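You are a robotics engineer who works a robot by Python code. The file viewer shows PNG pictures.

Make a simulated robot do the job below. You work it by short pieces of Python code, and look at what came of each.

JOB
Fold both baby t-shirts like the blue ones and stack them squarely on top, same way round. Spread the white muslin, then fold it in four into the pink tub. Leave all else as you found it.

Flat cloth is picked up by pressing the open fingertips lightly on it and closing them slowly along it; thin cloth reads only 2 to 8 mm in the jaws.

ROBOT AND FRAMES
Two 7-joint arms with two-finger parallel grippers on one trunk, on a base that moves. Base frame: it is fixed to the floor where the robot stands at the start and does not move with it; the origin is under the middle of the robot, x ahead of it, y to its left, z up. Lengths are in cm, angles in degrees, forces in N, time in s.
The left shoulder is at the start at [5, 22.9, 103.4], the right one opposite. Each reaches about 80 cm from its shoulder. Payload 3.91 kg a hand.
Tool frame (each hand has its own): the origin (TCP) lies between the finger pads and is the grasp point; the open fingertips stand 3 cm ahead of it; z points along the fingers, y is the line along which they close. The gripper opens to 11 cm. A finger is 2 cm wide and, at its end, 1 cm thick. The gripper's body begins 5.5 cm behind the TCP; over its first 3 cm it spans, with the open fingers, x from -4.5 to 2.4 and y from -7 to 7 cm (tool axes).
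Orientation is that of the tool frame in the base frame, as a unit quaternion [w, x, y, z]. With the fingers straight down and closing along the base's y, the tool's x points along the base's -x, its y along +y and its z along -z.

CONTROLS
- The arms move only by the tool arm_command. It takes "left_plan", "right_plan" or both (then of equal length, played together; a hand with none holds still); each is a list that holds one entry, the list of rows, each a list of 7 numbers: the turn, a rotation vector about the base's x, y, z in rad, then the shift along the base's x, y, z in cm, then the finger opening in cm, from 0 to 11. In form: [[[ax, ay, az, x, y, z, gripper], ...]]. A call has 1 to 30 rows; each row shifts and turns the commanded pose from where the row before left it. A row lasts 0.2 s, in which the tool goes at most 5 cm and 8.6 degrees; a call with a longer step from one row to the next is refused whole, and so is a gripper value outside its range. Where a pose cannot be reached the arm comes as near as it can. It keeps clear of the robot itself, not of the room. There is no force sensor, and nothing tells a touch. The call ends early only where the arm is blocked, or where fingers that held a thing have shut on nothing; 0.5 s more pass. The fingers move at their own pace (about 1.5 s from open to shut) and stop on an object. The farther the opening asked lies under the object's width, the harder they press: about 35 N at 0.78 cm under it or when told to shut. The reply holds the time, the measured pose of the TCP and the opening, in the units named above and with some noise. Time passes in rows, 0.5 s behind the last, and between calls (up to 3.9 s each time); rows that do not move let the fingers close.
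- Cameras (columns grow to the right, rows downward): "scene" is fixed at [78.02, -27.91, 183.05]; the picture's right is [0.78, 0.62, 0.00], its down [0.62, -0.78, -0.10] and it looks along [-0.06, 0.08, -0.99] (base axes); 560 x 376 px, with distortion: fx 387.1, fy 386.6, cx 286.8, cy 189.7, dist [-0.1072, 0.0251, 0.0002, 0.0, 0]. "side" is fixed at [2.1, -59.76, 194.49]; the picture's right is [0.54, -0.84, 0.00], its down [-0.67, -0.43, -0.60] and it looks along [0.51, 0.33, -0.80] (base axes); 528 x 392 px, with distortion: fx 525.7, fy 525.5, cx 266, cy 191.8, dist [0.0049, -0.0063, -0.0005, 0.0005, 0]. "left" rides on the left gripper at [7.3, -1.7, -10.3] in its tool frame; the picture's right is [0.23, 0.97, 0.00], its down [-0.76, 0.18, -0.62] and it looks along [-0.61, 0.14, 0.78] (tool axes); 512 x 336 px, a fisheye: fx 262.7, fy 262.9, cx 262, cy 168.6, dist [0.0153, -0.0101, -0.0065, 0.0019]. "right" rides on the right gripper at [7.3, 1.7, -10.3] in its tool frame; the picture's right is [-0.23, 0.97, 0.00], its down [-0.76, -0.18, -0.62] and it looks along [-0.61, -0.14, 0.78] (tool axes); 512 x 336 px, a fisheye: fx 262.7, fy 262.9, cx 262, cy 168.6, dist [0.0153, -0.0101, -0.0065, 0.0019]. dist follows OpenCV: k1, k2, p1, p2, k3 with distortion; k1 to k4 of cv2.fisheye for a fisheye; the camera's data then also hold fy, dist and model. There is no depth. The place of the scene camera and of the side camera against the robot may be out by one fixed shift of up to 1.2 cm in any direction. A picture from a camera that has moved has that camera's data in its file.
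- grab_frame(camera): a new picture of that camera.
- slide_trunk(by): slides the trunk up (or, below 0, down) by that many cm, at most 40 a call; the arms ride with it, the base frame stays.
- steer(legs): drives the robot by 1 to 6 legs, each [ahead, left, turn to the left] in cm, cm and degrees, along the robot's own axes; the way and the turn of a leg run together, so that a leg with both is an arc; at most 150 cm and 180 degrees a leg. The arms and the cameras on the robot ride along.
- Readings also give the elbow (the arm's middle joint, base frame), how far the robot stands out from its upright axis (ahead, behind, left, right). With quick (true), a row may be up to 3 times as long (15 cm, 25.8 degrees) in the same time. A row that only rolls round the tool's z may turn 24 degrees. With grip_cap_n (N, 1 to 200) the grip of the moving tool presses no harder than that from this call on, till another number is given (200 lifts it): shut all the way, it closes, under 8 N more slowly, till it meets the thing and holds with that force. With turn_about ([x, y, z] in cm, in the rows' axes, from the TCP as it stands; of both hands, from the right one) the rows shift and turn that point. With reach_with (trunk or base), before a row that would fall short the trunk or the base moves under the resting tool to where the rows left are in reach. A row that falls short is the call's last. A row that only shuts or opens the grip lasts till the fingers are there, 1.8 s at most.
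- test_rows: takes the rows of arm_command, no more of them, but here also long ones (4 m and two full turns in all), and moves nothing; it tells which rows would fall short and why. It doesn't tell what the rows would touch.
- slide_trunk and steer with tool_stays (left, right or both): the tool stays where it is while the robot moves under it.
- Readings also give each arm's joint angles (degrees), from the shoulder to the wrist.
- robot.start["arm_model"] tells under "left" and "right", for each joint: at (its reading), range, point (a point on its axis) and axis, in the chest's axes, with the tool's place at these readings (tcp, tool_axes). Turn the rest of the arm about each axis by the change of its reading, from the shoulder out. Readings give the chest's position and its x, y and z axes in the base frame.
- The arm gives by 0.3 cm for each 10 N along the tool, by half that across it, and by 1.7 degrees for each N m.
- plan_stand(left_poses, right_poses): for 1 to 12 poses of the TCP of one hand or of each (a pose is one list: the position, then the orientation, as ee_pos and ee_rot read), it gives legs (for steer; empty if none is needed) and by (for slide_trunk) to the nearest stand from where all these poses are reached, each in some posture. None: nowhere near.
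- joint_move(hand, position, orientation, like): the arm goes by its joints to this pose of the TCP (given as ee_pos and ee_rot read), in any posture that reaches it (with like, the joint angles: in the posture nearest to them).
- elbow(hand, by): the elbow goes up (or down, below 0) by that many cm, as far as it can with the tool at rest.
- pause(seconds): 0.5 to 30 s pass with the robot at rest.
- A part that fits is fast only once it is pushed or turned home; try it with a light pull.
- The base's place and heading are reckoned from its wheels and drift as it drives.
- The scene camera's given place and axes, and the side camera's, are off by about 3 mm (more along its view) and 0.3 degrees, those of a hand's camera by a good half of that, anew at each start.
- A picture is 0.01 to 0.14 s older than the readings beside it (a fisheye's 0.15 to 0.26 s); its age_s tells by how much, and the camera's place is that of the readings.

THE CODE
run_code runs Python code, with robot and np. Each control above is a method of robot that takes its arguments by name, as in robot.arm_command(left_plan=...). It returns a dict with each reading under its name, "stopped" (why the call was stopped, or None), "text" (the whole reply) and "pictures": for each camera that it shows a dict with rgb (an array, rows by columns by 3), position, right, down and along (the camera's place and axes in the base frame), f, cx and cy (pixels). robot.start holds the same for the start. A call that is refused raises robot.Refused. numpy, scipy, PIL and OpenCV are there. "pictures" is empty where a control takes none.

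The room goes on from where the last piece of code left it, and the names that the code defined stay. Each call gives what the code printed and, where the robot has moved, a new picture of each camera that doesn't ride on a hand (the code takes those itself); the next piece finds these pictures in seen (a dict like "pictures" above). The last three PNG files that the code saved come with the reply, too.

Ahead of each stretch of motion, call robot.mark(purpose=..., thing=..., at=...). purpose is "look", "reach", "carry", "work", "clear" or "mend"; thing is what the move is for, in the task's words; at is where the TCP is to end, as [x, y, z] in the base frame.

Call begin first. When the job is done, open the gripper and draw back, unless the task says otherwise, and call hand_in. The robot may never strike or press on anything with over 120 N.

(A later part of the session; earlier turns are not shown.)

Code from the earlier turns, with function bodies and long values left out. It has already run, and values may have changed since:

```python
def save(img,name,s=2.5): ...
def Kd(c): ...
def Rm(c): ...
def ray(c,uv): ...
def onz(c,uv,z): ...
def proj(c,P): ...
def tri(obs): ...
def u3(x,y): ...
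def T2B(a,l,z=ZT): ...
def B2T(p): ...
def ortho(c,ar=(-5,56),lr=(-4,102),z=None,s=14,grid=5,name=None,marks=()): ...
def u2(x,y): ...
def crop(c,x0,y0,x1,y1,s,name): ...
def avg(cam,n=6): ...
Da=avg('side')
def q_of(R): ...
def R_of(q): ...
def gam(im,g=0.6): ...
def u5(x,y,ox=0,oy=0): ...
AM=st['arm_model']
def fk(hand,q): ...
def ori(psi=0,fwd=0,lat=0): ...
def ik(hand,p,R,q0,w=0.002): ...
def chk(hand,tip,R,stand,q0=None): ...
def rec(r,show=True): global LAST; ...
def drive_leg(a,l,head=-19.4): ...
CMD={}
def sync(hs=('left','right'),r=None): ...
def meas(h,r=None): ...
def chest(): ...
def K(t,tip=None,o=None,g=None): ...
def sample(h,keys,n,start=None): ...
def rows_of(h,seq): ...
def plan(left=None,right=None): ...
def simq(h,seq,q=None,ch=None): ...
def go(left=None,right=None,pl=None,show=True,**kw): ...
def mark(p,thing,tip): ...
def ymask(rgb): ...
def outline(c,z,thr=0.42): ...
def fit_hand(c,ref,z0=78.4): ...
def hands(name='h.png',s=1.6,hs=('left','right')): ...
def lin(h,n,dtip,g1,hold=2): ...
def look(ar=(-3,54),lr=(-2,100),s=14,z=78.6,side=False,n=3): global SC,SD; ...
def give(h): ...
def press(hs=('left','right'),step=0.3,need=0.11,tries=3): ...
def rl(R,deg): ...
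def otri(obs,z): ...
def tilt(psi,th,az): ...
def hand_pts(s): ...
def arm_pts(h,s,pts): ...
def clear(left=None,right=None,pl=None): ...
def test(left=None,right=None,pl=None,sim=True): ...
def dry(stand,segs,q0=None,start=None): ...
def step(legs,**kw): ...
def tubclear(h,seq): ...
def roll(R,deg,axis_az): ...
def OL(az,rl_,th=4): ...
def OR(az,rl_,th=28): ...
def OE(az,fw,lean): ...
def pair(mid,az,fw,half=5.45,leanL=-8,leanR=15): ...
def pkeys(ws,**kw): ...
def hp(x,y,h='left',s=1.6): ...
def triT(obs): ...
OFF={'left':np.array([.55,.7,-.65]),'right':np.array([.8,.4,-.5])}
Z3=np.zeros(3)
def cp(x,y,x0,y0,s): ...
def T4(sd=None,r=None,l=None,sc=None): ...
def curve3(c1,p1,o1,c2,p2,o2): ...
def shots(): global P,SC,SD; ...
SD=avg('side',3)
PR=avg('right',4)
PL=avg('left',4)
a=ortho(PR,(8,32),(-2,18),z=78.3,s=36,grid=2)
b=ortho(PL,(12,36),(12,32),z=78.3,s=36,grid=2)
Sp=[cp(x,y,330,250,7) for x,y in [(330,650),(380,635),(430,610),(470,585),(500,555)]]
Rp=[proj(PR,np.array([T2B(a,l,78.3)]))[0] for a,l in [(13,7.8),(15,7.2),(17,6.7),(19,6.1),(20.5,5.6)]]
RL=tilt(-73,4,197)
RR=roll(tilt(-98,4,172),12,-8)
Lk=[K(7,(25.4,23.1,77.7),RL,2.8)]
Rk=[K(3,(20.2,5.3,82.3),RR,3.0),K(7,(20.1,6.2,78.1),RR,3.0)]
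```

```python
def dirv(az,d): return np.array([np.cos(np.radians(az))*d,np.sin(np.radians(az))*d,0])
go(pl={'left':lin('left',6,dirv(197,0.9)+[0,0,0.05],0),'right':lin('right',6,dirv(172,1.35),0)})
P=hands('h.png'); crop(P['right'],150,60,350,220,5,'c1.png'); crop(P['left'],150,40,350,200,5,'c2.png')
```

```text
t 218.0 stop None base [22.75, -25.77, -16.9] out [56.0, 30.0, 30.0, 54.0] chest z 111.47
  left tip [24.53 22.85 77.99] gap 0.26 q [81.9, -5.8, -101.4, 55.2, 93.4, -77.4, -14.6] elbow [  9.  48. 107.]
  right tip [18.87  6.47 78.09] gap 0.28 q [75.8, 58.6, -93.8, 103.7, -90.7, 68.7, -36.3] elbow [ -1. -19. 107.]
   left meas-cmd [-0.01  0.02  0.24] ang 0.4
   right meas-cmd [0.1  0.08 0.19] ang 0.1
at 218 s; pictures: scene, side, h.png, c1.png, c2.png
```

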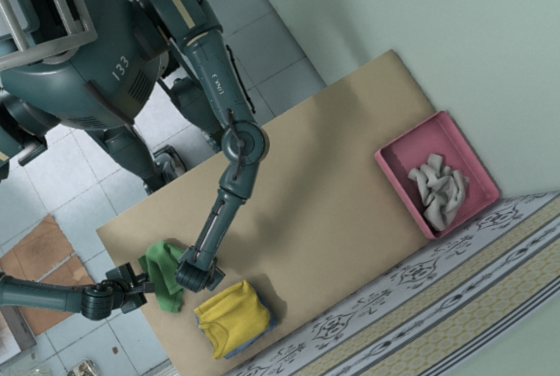

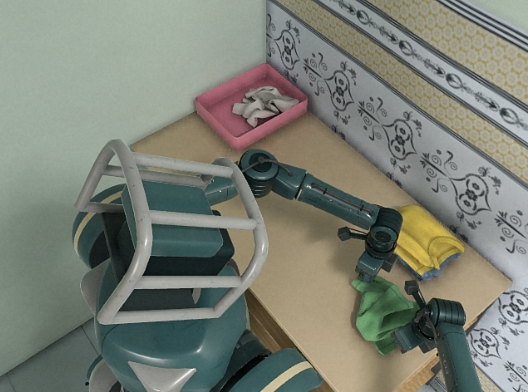

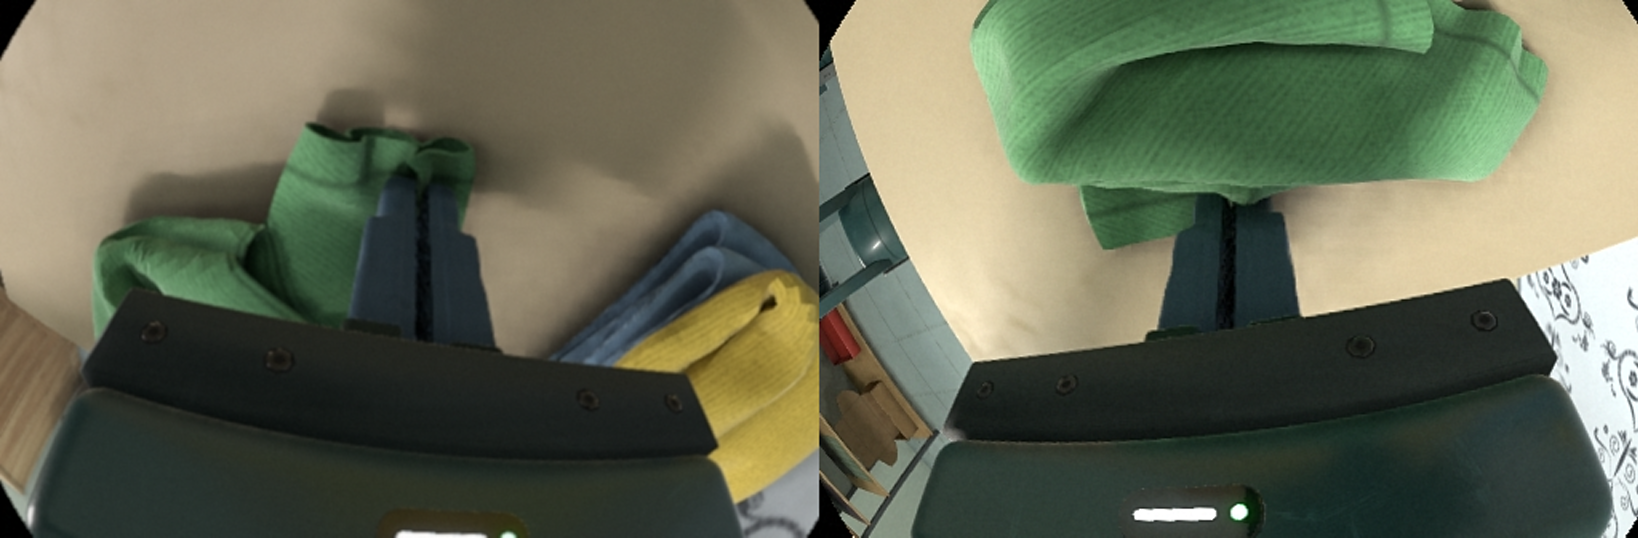

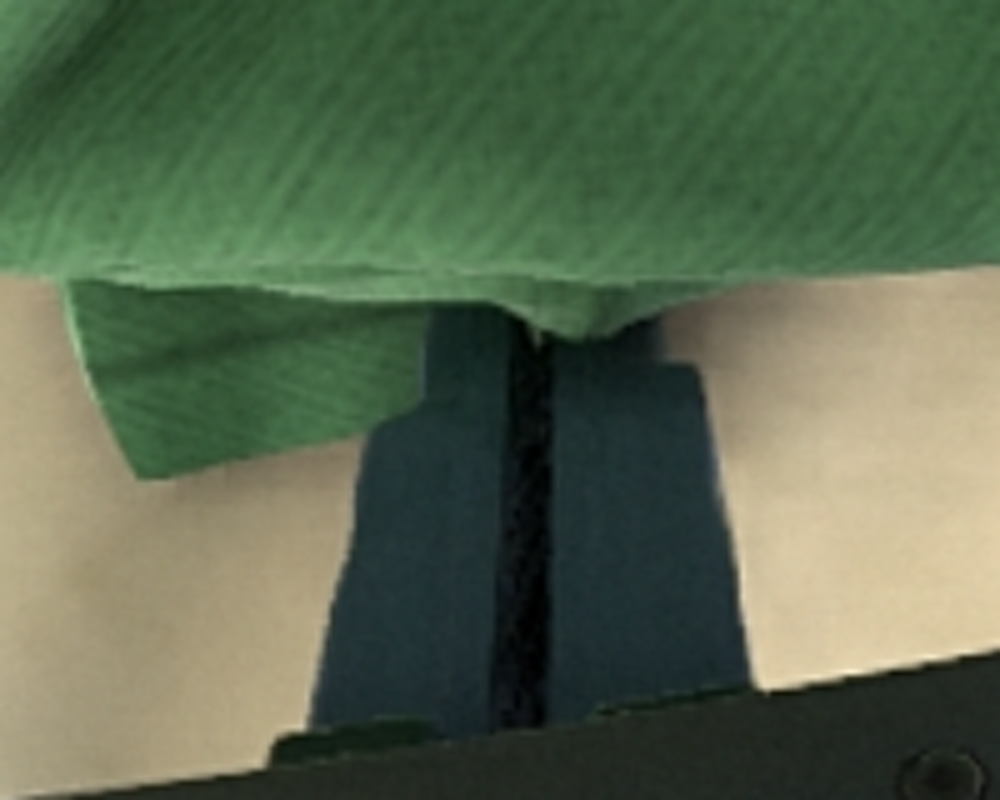

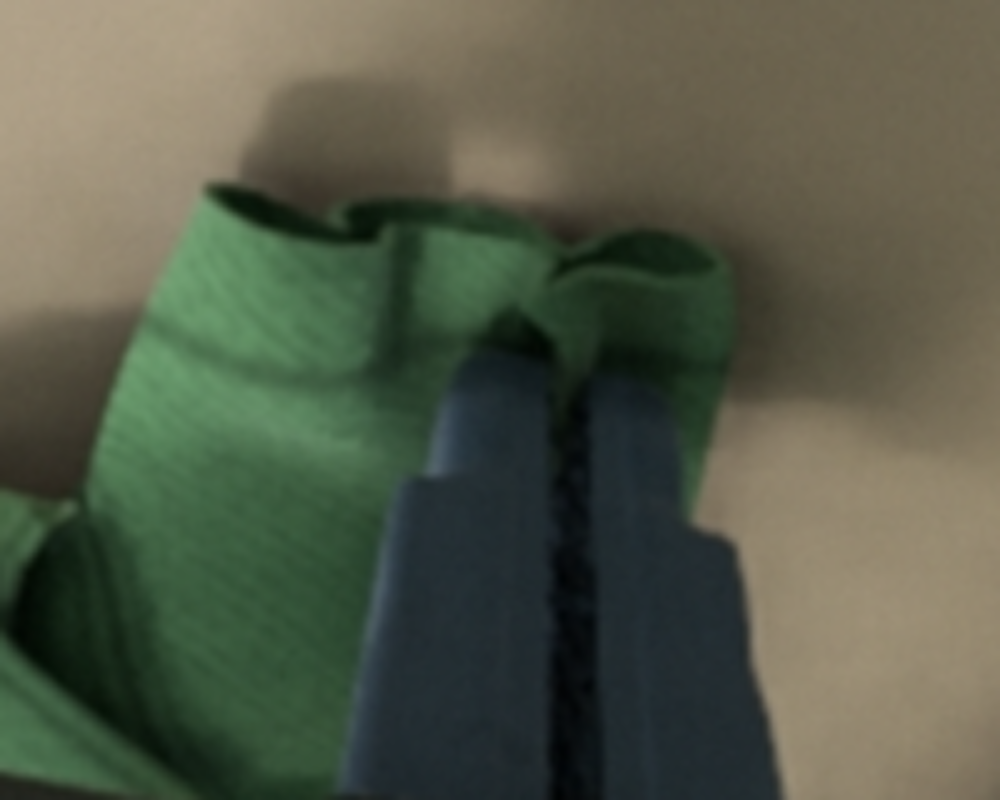

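```python
Lk=[K(3,(24.3,24.5,82),(-78,0,-3)),K(9,(22.5,38,93),(-85,14,-12)),K(14,(21,47,103),(-90,26,-18)),K(19,(20.5,51,111),(-90,35,-20))]
Rk=[K(3,(19,5.0,82),(-96,0,14)),K(9,(20,7,93),(-92,14,18)),K(14,(20.5,11.5,103),(-90,26,20)),K(19,(20.5,15,111),(-90,35,20))]
test(Lk,Rk); print(AM['left']['range'],AM['right']['range'])
```

```text
left rows 19 max step 3.4 max turn 3.0
  ik err 0.0 end q [113.  65. -82. 119.  96. -76. -35.] elbow l range 48 79 end elbow [ -9.  79. 117.]
right rows 19 max step 2.27 max turn 2.5
  ik err 0.0 end q [107.  56. -74. 123. -92.  82. -17.] elbow l range -22 -18 end elbow [ -0. -18. 118.]
every row is in reach
clear: arms 5.5 (row 0), left wall 12.8, back wall 19.0, lowest body z 86.3
[[-66.0, 170.0], [-23.0, 147.0], [-147.0, 147.0], [2.0, 144.0], [-164.0, 164.0], [-115.0, 115.0], [-172.0, 172.0]] [[-66.0, 170.0], [-23.0, 147.0], [-147.0, 147.0], [2.0, 144.0], [-164.0, 164.0], [-115.0, 115.0], [-172.0, 172.0]]
at 218 s; pictures: scene, side
```

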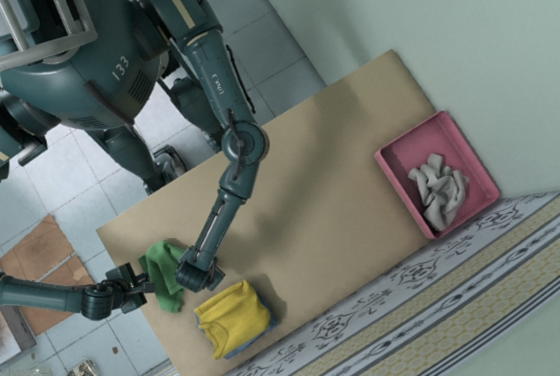

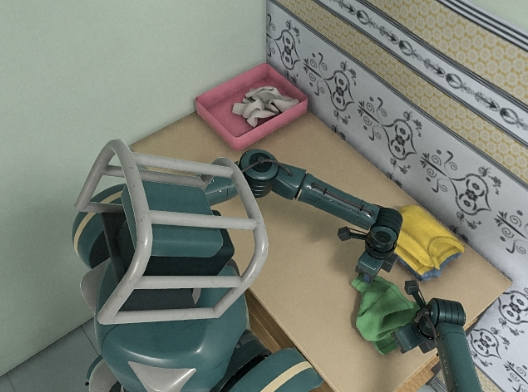

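```python
mark('work','green t-shirt',(20.5,33,111))
pl=plan(Lk,Rk)
go(pl={h:s[:10] for h,s in pl.items()})
SC=avg('scene',2); SD=avg('side',2); P=hands('h.png'); crop(SD,250,150,500,390,4,'c2.png'); crop(SC,90,130,330,370,4,'c1.png')
```

```text
t 220.5 stop None base [22.75, -25.77, -16.9] out [51.0, 30.0, 48.0, 57.0] chest z 111.45
  left tip [22.05 40.03 95.  ] gap 0.26 q [99.9, 41.8, -94.2, 111.0, 87.6, -71.5, -18.0] elbow [  2.  72. 116.]
  right tip [20.06  7.68 94.96] gap 0.28 q [88.2, 68.8, -80.7, 120.5, -89.1, 73.0, -33.7] elbow [ -5. -22. 111.]
   left meas-cmd [-0.12 -0.01  0.02] ang 0.1
   right meas-cmd [-0.07  0.02 -0.02] ang 0.2
at 221 s; pictures: scene, side, h.png, c2.png, c1.png
```

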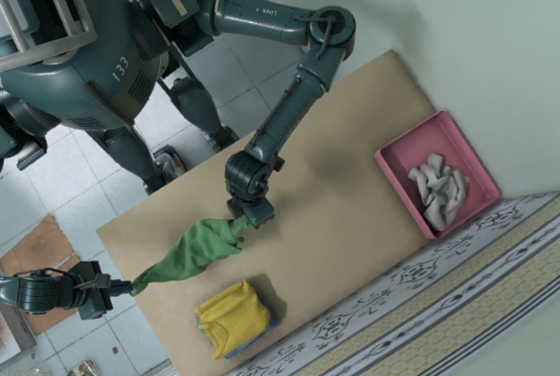

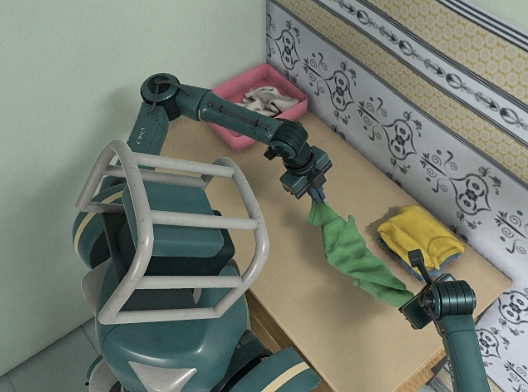

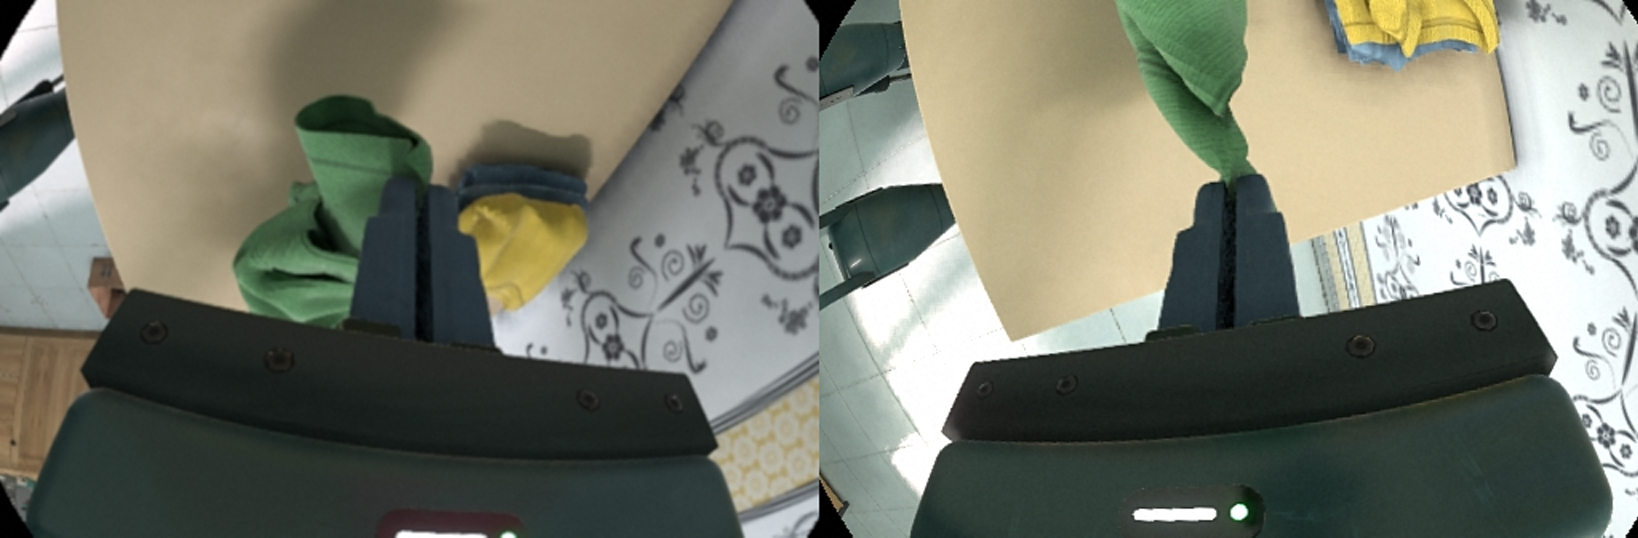

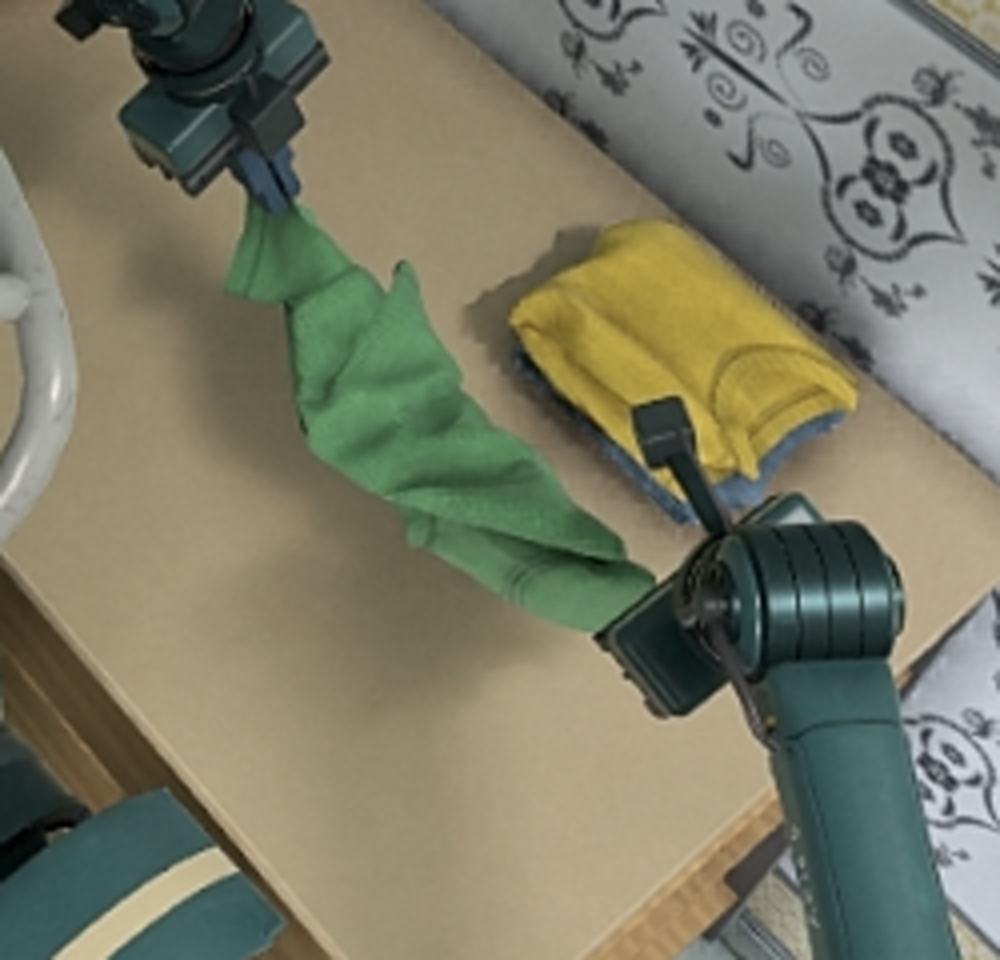

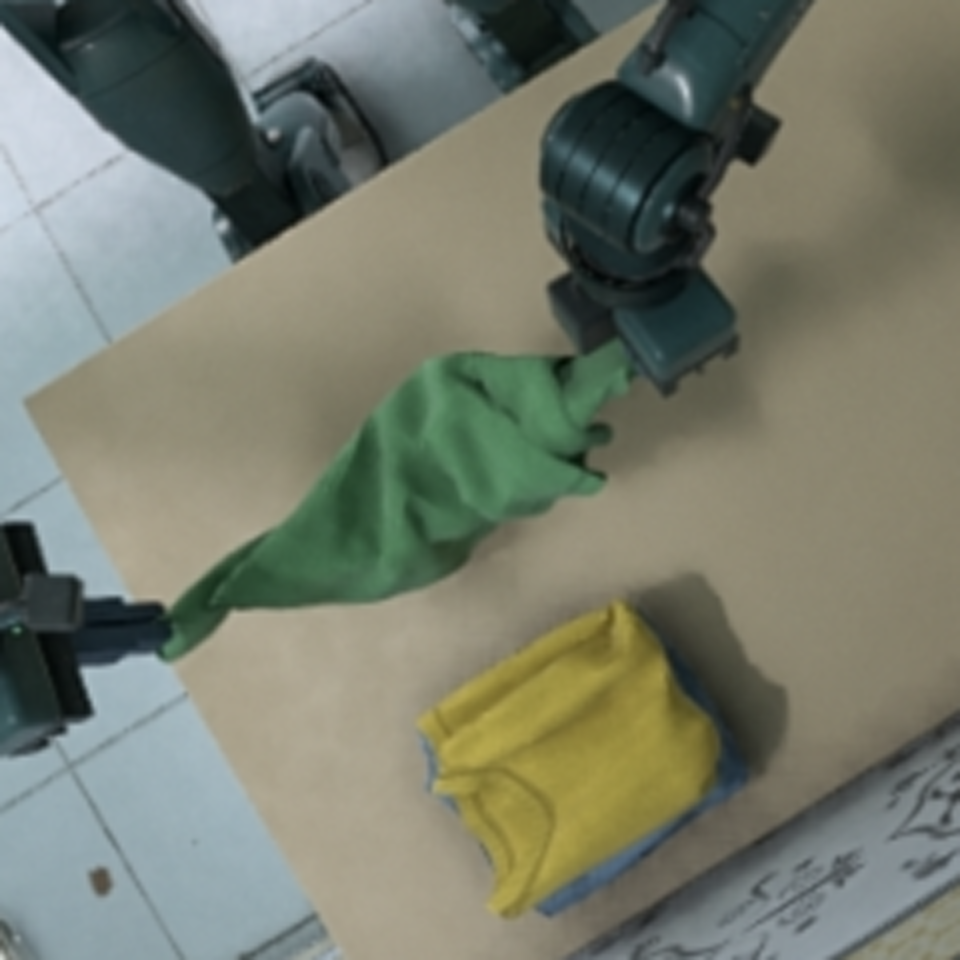

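```python
SC=avg('scene',8); SD=avg('side',8); PR=avg('right',4); PL=avg('left',4)
save(gam(crop(SD,295,190,425,320,8,'c2.png')),'c2.png',1); save(gam(crop(SC,120,200,260,310,8,'c1.png')),'c1.png',1)
a=crop(PL,130,40,310,220,4,'x.png'); b=crop(PR,150,0,330,180,4,'x.png'); save(gam(np.hstack([a,b])),'x.png',1)
```

```text
at 223 s; pictures: c2.png, c1.png, x.png
```

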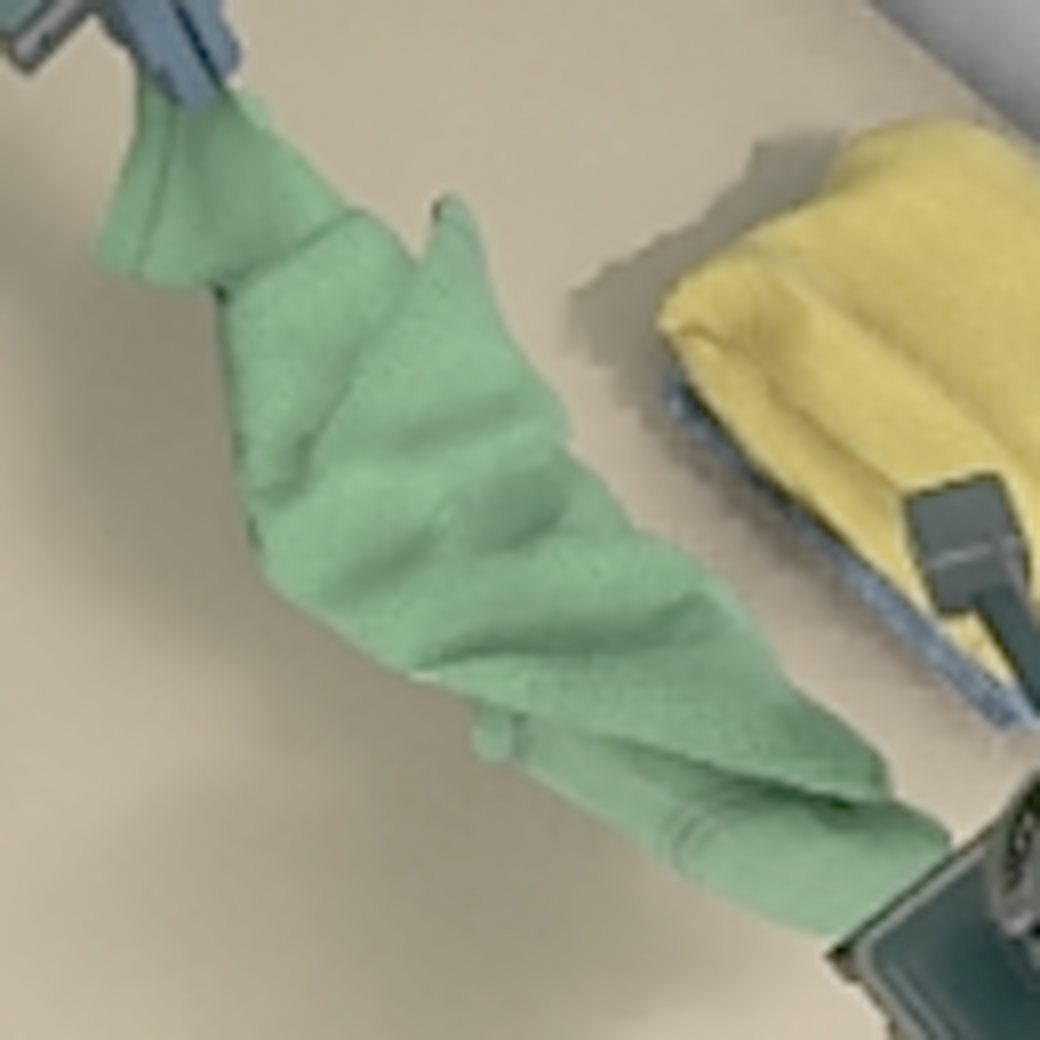

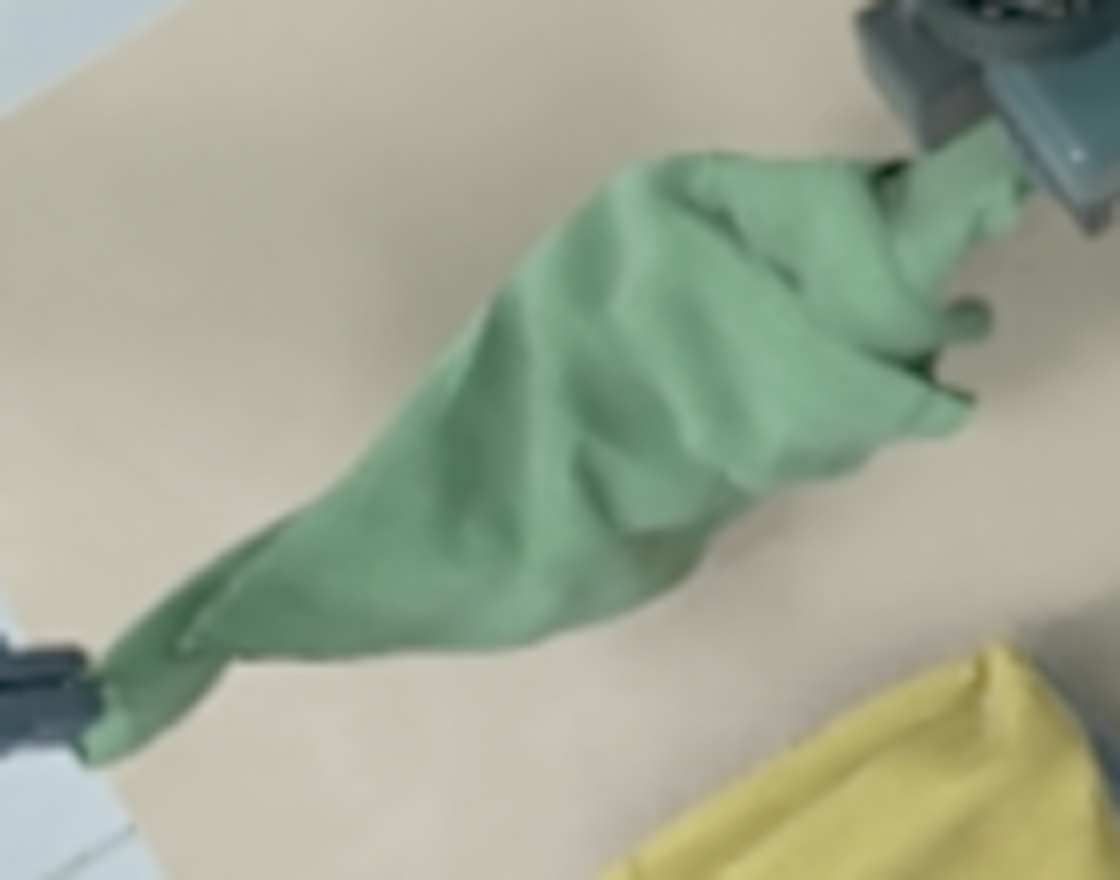

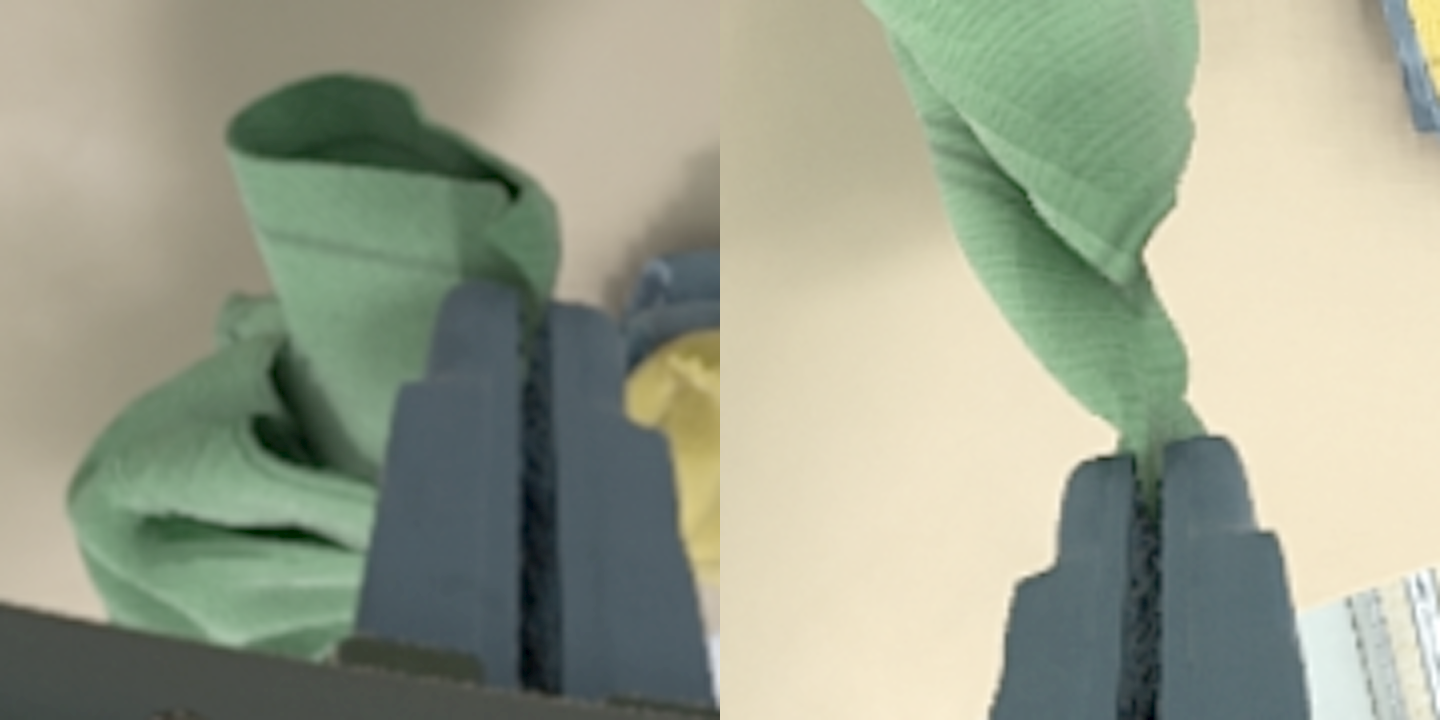

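```python
Lk=[K(6,(21.5,40,111),(-90,25,-30)),K(12,(20.5,33,124),(-90,35,-48)),K(16,(19,26,127),(-90,38,-55))]
Rk=[K(6,(20,12,93.5),(-90,16,32)),K(12,(20,22,92.5),(-90,16,50)),K(16,(20,27,93),(-90,16,58))]
test(Lk,Rk)
pl=plan(Lk,Rk); print([round(float(np.linalg.norm(a['tip']-b['tip'])),1) for a,b in zip(pl['left'],pl['right'])])
```

```text
left rows 16 max step 2.84 max turn 2.9
  ik err 0.0 end q [117.  33. -71. 100. 107. -60. -13.] elbow l range 68 74 end elbow [  2.  68. 124.]
right rows 16 max step 1.81 max turn 3.0
  ik err 0.0 end q [ 70.  53. -79. 114. -77.  36. -41.] elbow l range -22 -17 end elbow [  1. -17. 105.]
every row is in reach
clear: arms 17.8 (row 15), left wall 17.7, back wall 25.8, lowest body z 93.3
[32.2, 32.1, 32.2, 32.3, 32.6, 33.1, 33.3, 33.2, 33.1, 33.1, 33.2, 33.4, 33.5, 33.7, 33.9, 34.0]
at 223 s; pictures: scene, side
```

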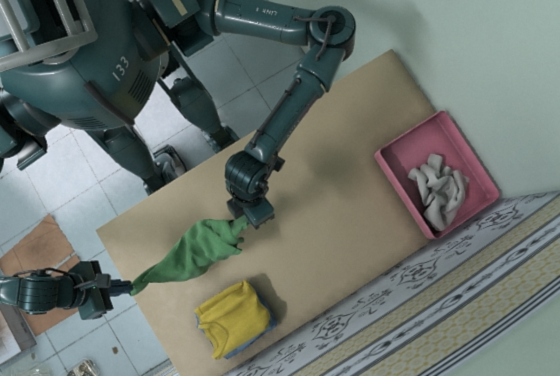

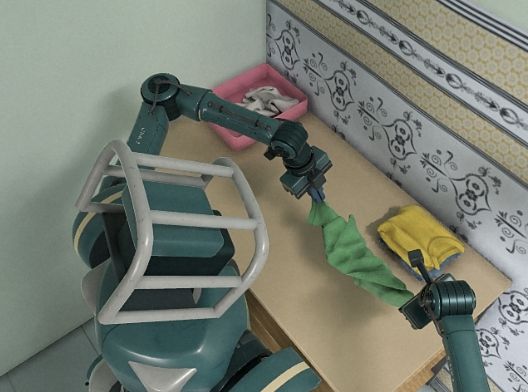

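```python
mark('mend','green t-shirt',(19,26,127))
go(Lk,Rk)
def sh2(sd=(250,150,500,390),sc=(90,130,330,370),s=4):
    global SC,SD,P
    SC=avg('scene',3); SD=avg('side',3); P=hands('h.png'); crop(SD,*sd,s,'c2.png'); crop(SC,*sc,s,'c1.png')
sh2()
```

```text
t 226.2 stop None base [22.75, -25.77, -16.9] out [49.0, 30.0, 45.0, 53.0] chest z 111.6
  left tip [ 18.85  25.94 126.95] gap 0.26 q [117.2, 33.3, -71.8, 101.0, 106.5, -59.1, -13.0] elbow [  2.  68. 124.]
  right tip [19.98 26.95 92.98] gap 0.28 q [71.4, 53.2, -81.1, 114.0, -76.3, 34.5, -41.4] elbow [  1. -17. 106.]
   left meas-cmd [-0.15 -0.06 -0.05] ang 0.3
   right meas-cmd [-0.02 -0.05 -0.02] ang 0.1
at 226 s; pictures: scene, side, h.png, c2.png, c1.png
```

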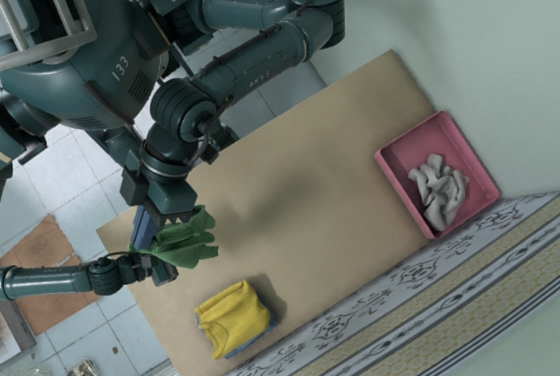

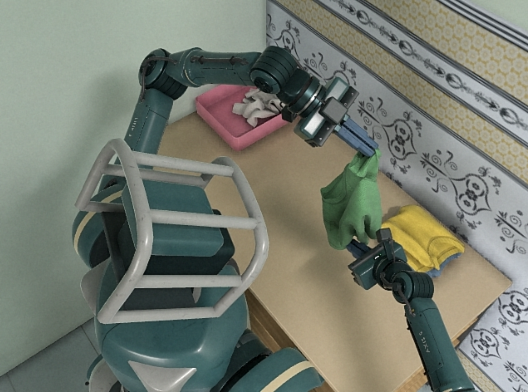

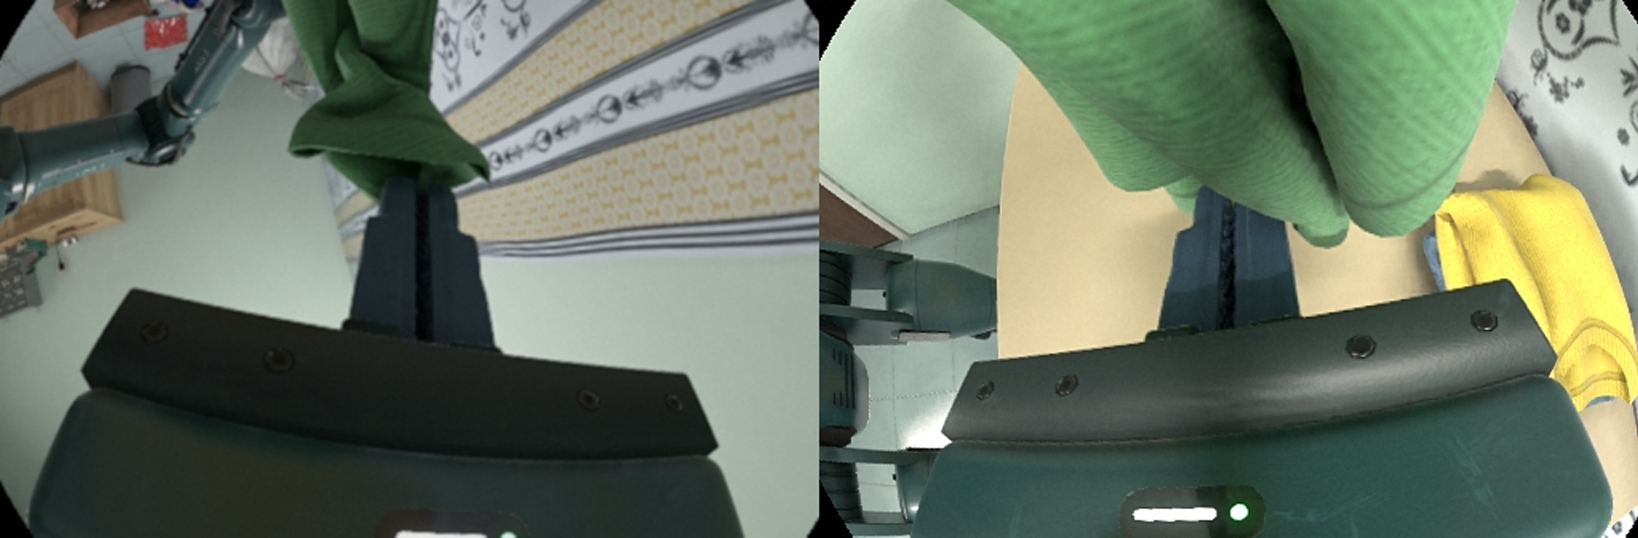

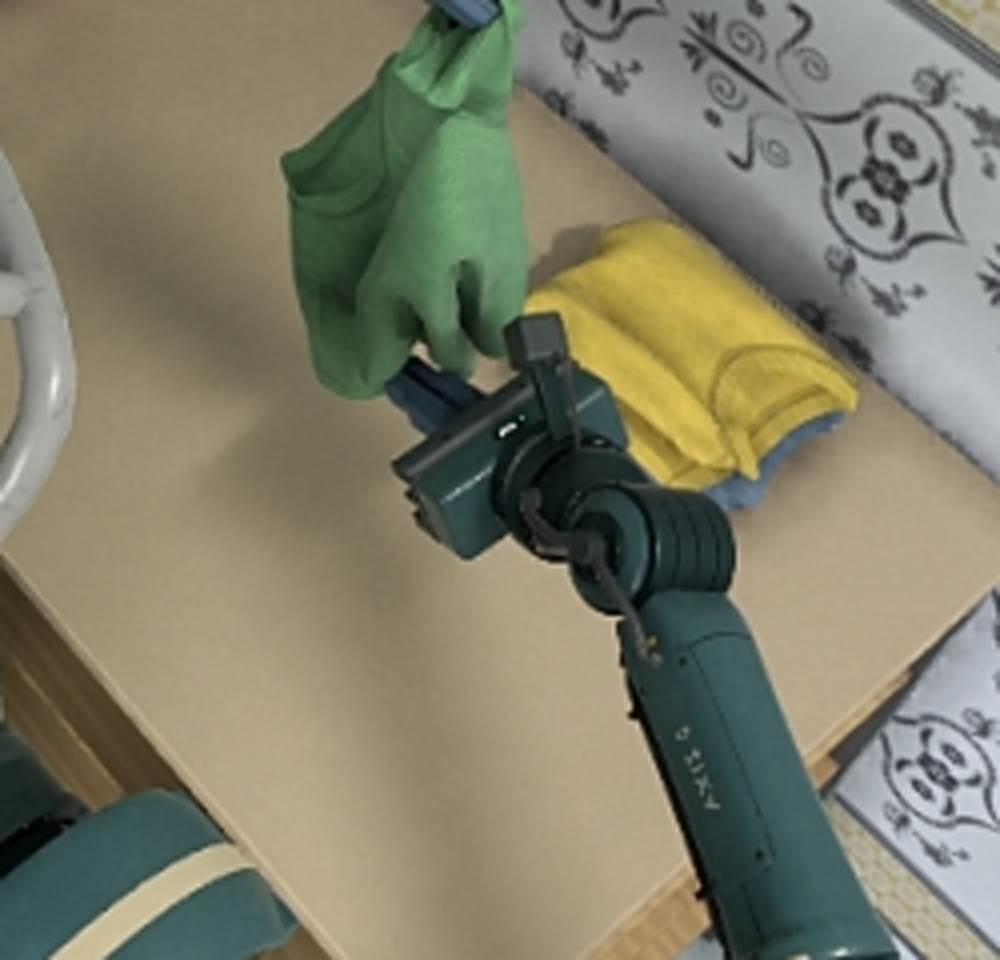

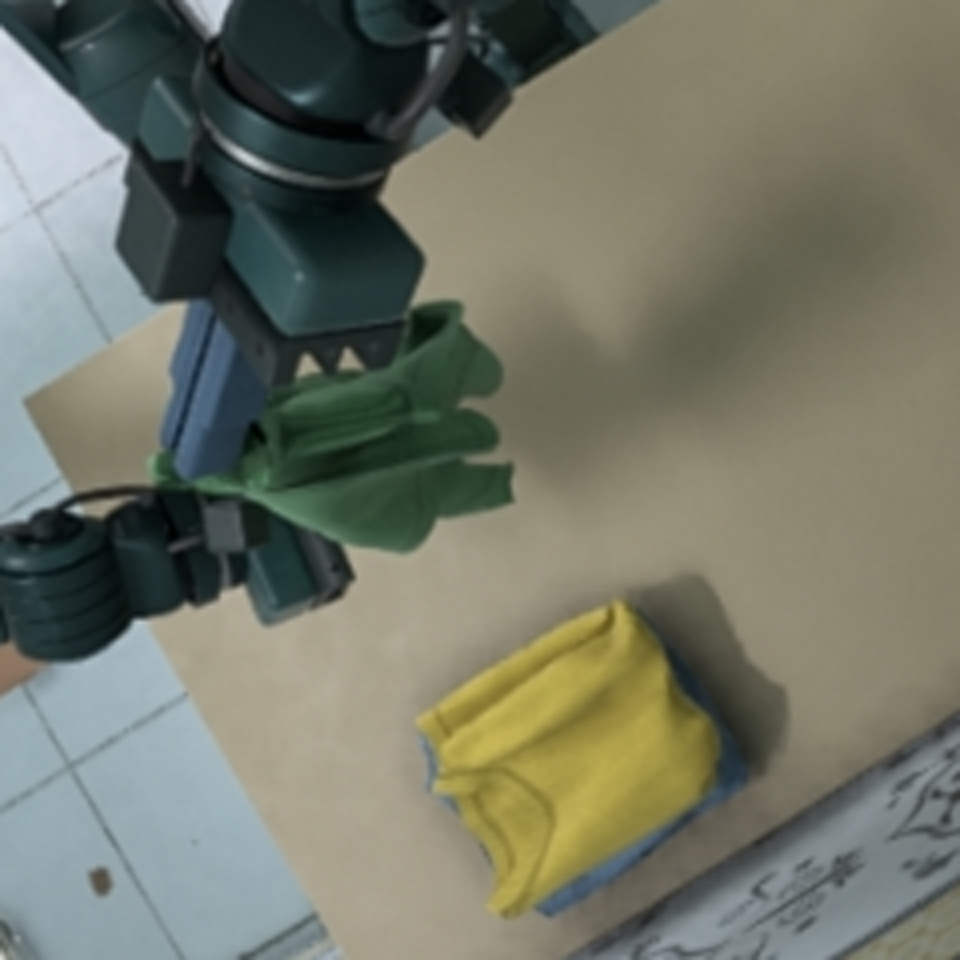

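```python
c0,R0=chest(); print(c0, np.degrees(np.arctan2(R0[1,0],R0[0,0])))
s1L=[K(6,(29,50,125),(-55,38,-25)),K(12,(37,62,118),(-20,36,5)),K(17,(39,68,113),(0,35,15))]
s1R=[K(6,(12,48,96),(-60,14,55)),K(12,(5,60,105),(-25,10,48)),K(17,(3,67,113),(0,8,45))]
s2L=[K(3,(39,67,108.5),(0,35,15)),K(9,(39.3,56,96),(0,32,10)),K(15,(39.5,45,85),(0,28,3)),K(19,(39.5,40.5,80.5),(0,26,0))]
s2R=[K(3,(3,66,108.5),(0,8,45)),K(9,(2.7,56,96),(0,8,38)),K(15,(2.5,45,85),(0,8,32)),K(19,(2.5,40.5,80.5),(0,8,28))]
for l in (40,43.5):
    print(l); dry((c0[0],c0[1]-28.3+l,111.5,1),[(s1L,s1R),(s2L,s2R)])
```

```text
[-25.12820125  28.18357681 111.6       ] 2.5416012322617187
40
seg: arms 5.5(row 16) lwall 12.3 bwall 12.1 | left err 0.00 q [119, 36, -101, 75, 80, -82, 37] | right err 0.00 q [110, -7, -74, 97, -91, 60, -67]
seg: arms 5.5(row 0) lwall 11.9 bwall 11.6 | left err 0.00 q [85, 1, -105, 54, 72, -60, 61] | right err 0.00 q [86, 32, -115, 137, -133, 52, -61]
43.5
seg: arms 7.0(row 16) lwall 10.0 bwall 12.1 | left err 0.00 q [120, 31, -103, 74, 81, -82, 41] | right err 0.00 q [110, -1, -74, 104, -89, 61, -66]
seg: arms 7.1(row 0) lwall 10.4 bwall 11.6 | left err 0.00 q [84, -6, -106, 46, 74, -60, 60] | right err 0.00 q [84, 42, -115, 140, -133, 51, -68]
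at 226 s; pictures: none, as the robot has not moved
```

```python
mark('carry','green t-shirt',(39,68,113))
step([[0.1,12,0]])
print(CMD['left']['tip'],CMD['right']['tip'])
test(s1L,s1R)
pl=plan(s1L,s1R); print([round(float(np.linalg.norm(a['tip']-b['tip'])),1) for a,b in zip(pl['left'],pl['right'])])
```

```text
t 228.3 stop None base [26.01, -14.26, -16.7] out [49.0, 30.0, 45.0, 53.0] chest z 111.58
  left tip [ 18.44  38.09 126.97] gap 0.26 q [116.9, 33.4, -71.6, 100.8, 106.7, -59.0, -13.1] elbow [  1.  80. 124.]
  right tip [19.48 38.99 92.97] gap 0.28 q [71.4, 53.2, -81.1, 114.1, -76.3, 34.5, -41.4] elbow [  1.  -5. 106.]
stand [-25.8  40.2] heading -16.7
[ 18.44071712  38.0904094  126.96841635] [19.47945118 38.98662363 92.97046099]
left rows 17 max step 2.77 max turn 6.2
  ik err 0.0 end q [ 118.   32. -102.   71.   81.  -80.   36.] elbow l range 78 80 end elbow [  2.  79. 124.]
right rows 17 max step 3.06 max turn 5.9
  ik err 0.0 end q [110.  -5. -74.  98. -91.  61. -66.] elbow l range -5 23 end elbow [  9.  23. 122.]
every row is in reach
clear: arms 5.4 (row 16), left wall 12.1, back wall 12.1, lowest body z 93.1
[33.9, 33.7, 33.5, 33.4, 33.5, 33.7, 33.8, 33.8, 33.9, 34.1, 34.4, 34.6, 34.8, 35.2, 35.5, 35.9, 36.0]
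at 229 s; pictures: scene, side
```

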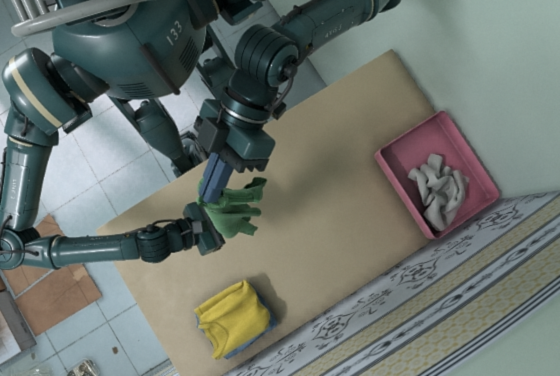

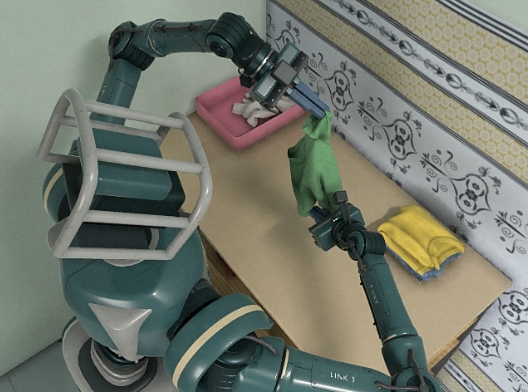

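```python
go(s1L,s1R)
sh2(sd=(160,30,400,270),sc=(200,10,480,290),s=4)
```

```text
t 233.6 stop None base [26.02, -14.23, -16.7] out [66.0, 30.0, 44.0, 30.0] chest z 111.7
  left tip [ 38.73  68.01 113.  ] gap 0.26 q [118.5, 31.8, -102.2, 71.1, 81.3, -81.0, 35.5] elbow [  2.  79. 124.]
  right tip [  3.35  66.96 112.95] gap 0.25 q [110.6, -4.3, -75.6, 97.7, -90.5, 59.6, -66.0] elbow [  9.  23. 123.]
   left meas-cmd [-0.27  0.01 -0.  ] ang 0.9
   right meas-cmd [ 0.35 -0.04 -0.05] ang 0.8
at 234 s; pictures: scene, side, h.png, c2.png, c1.png
```

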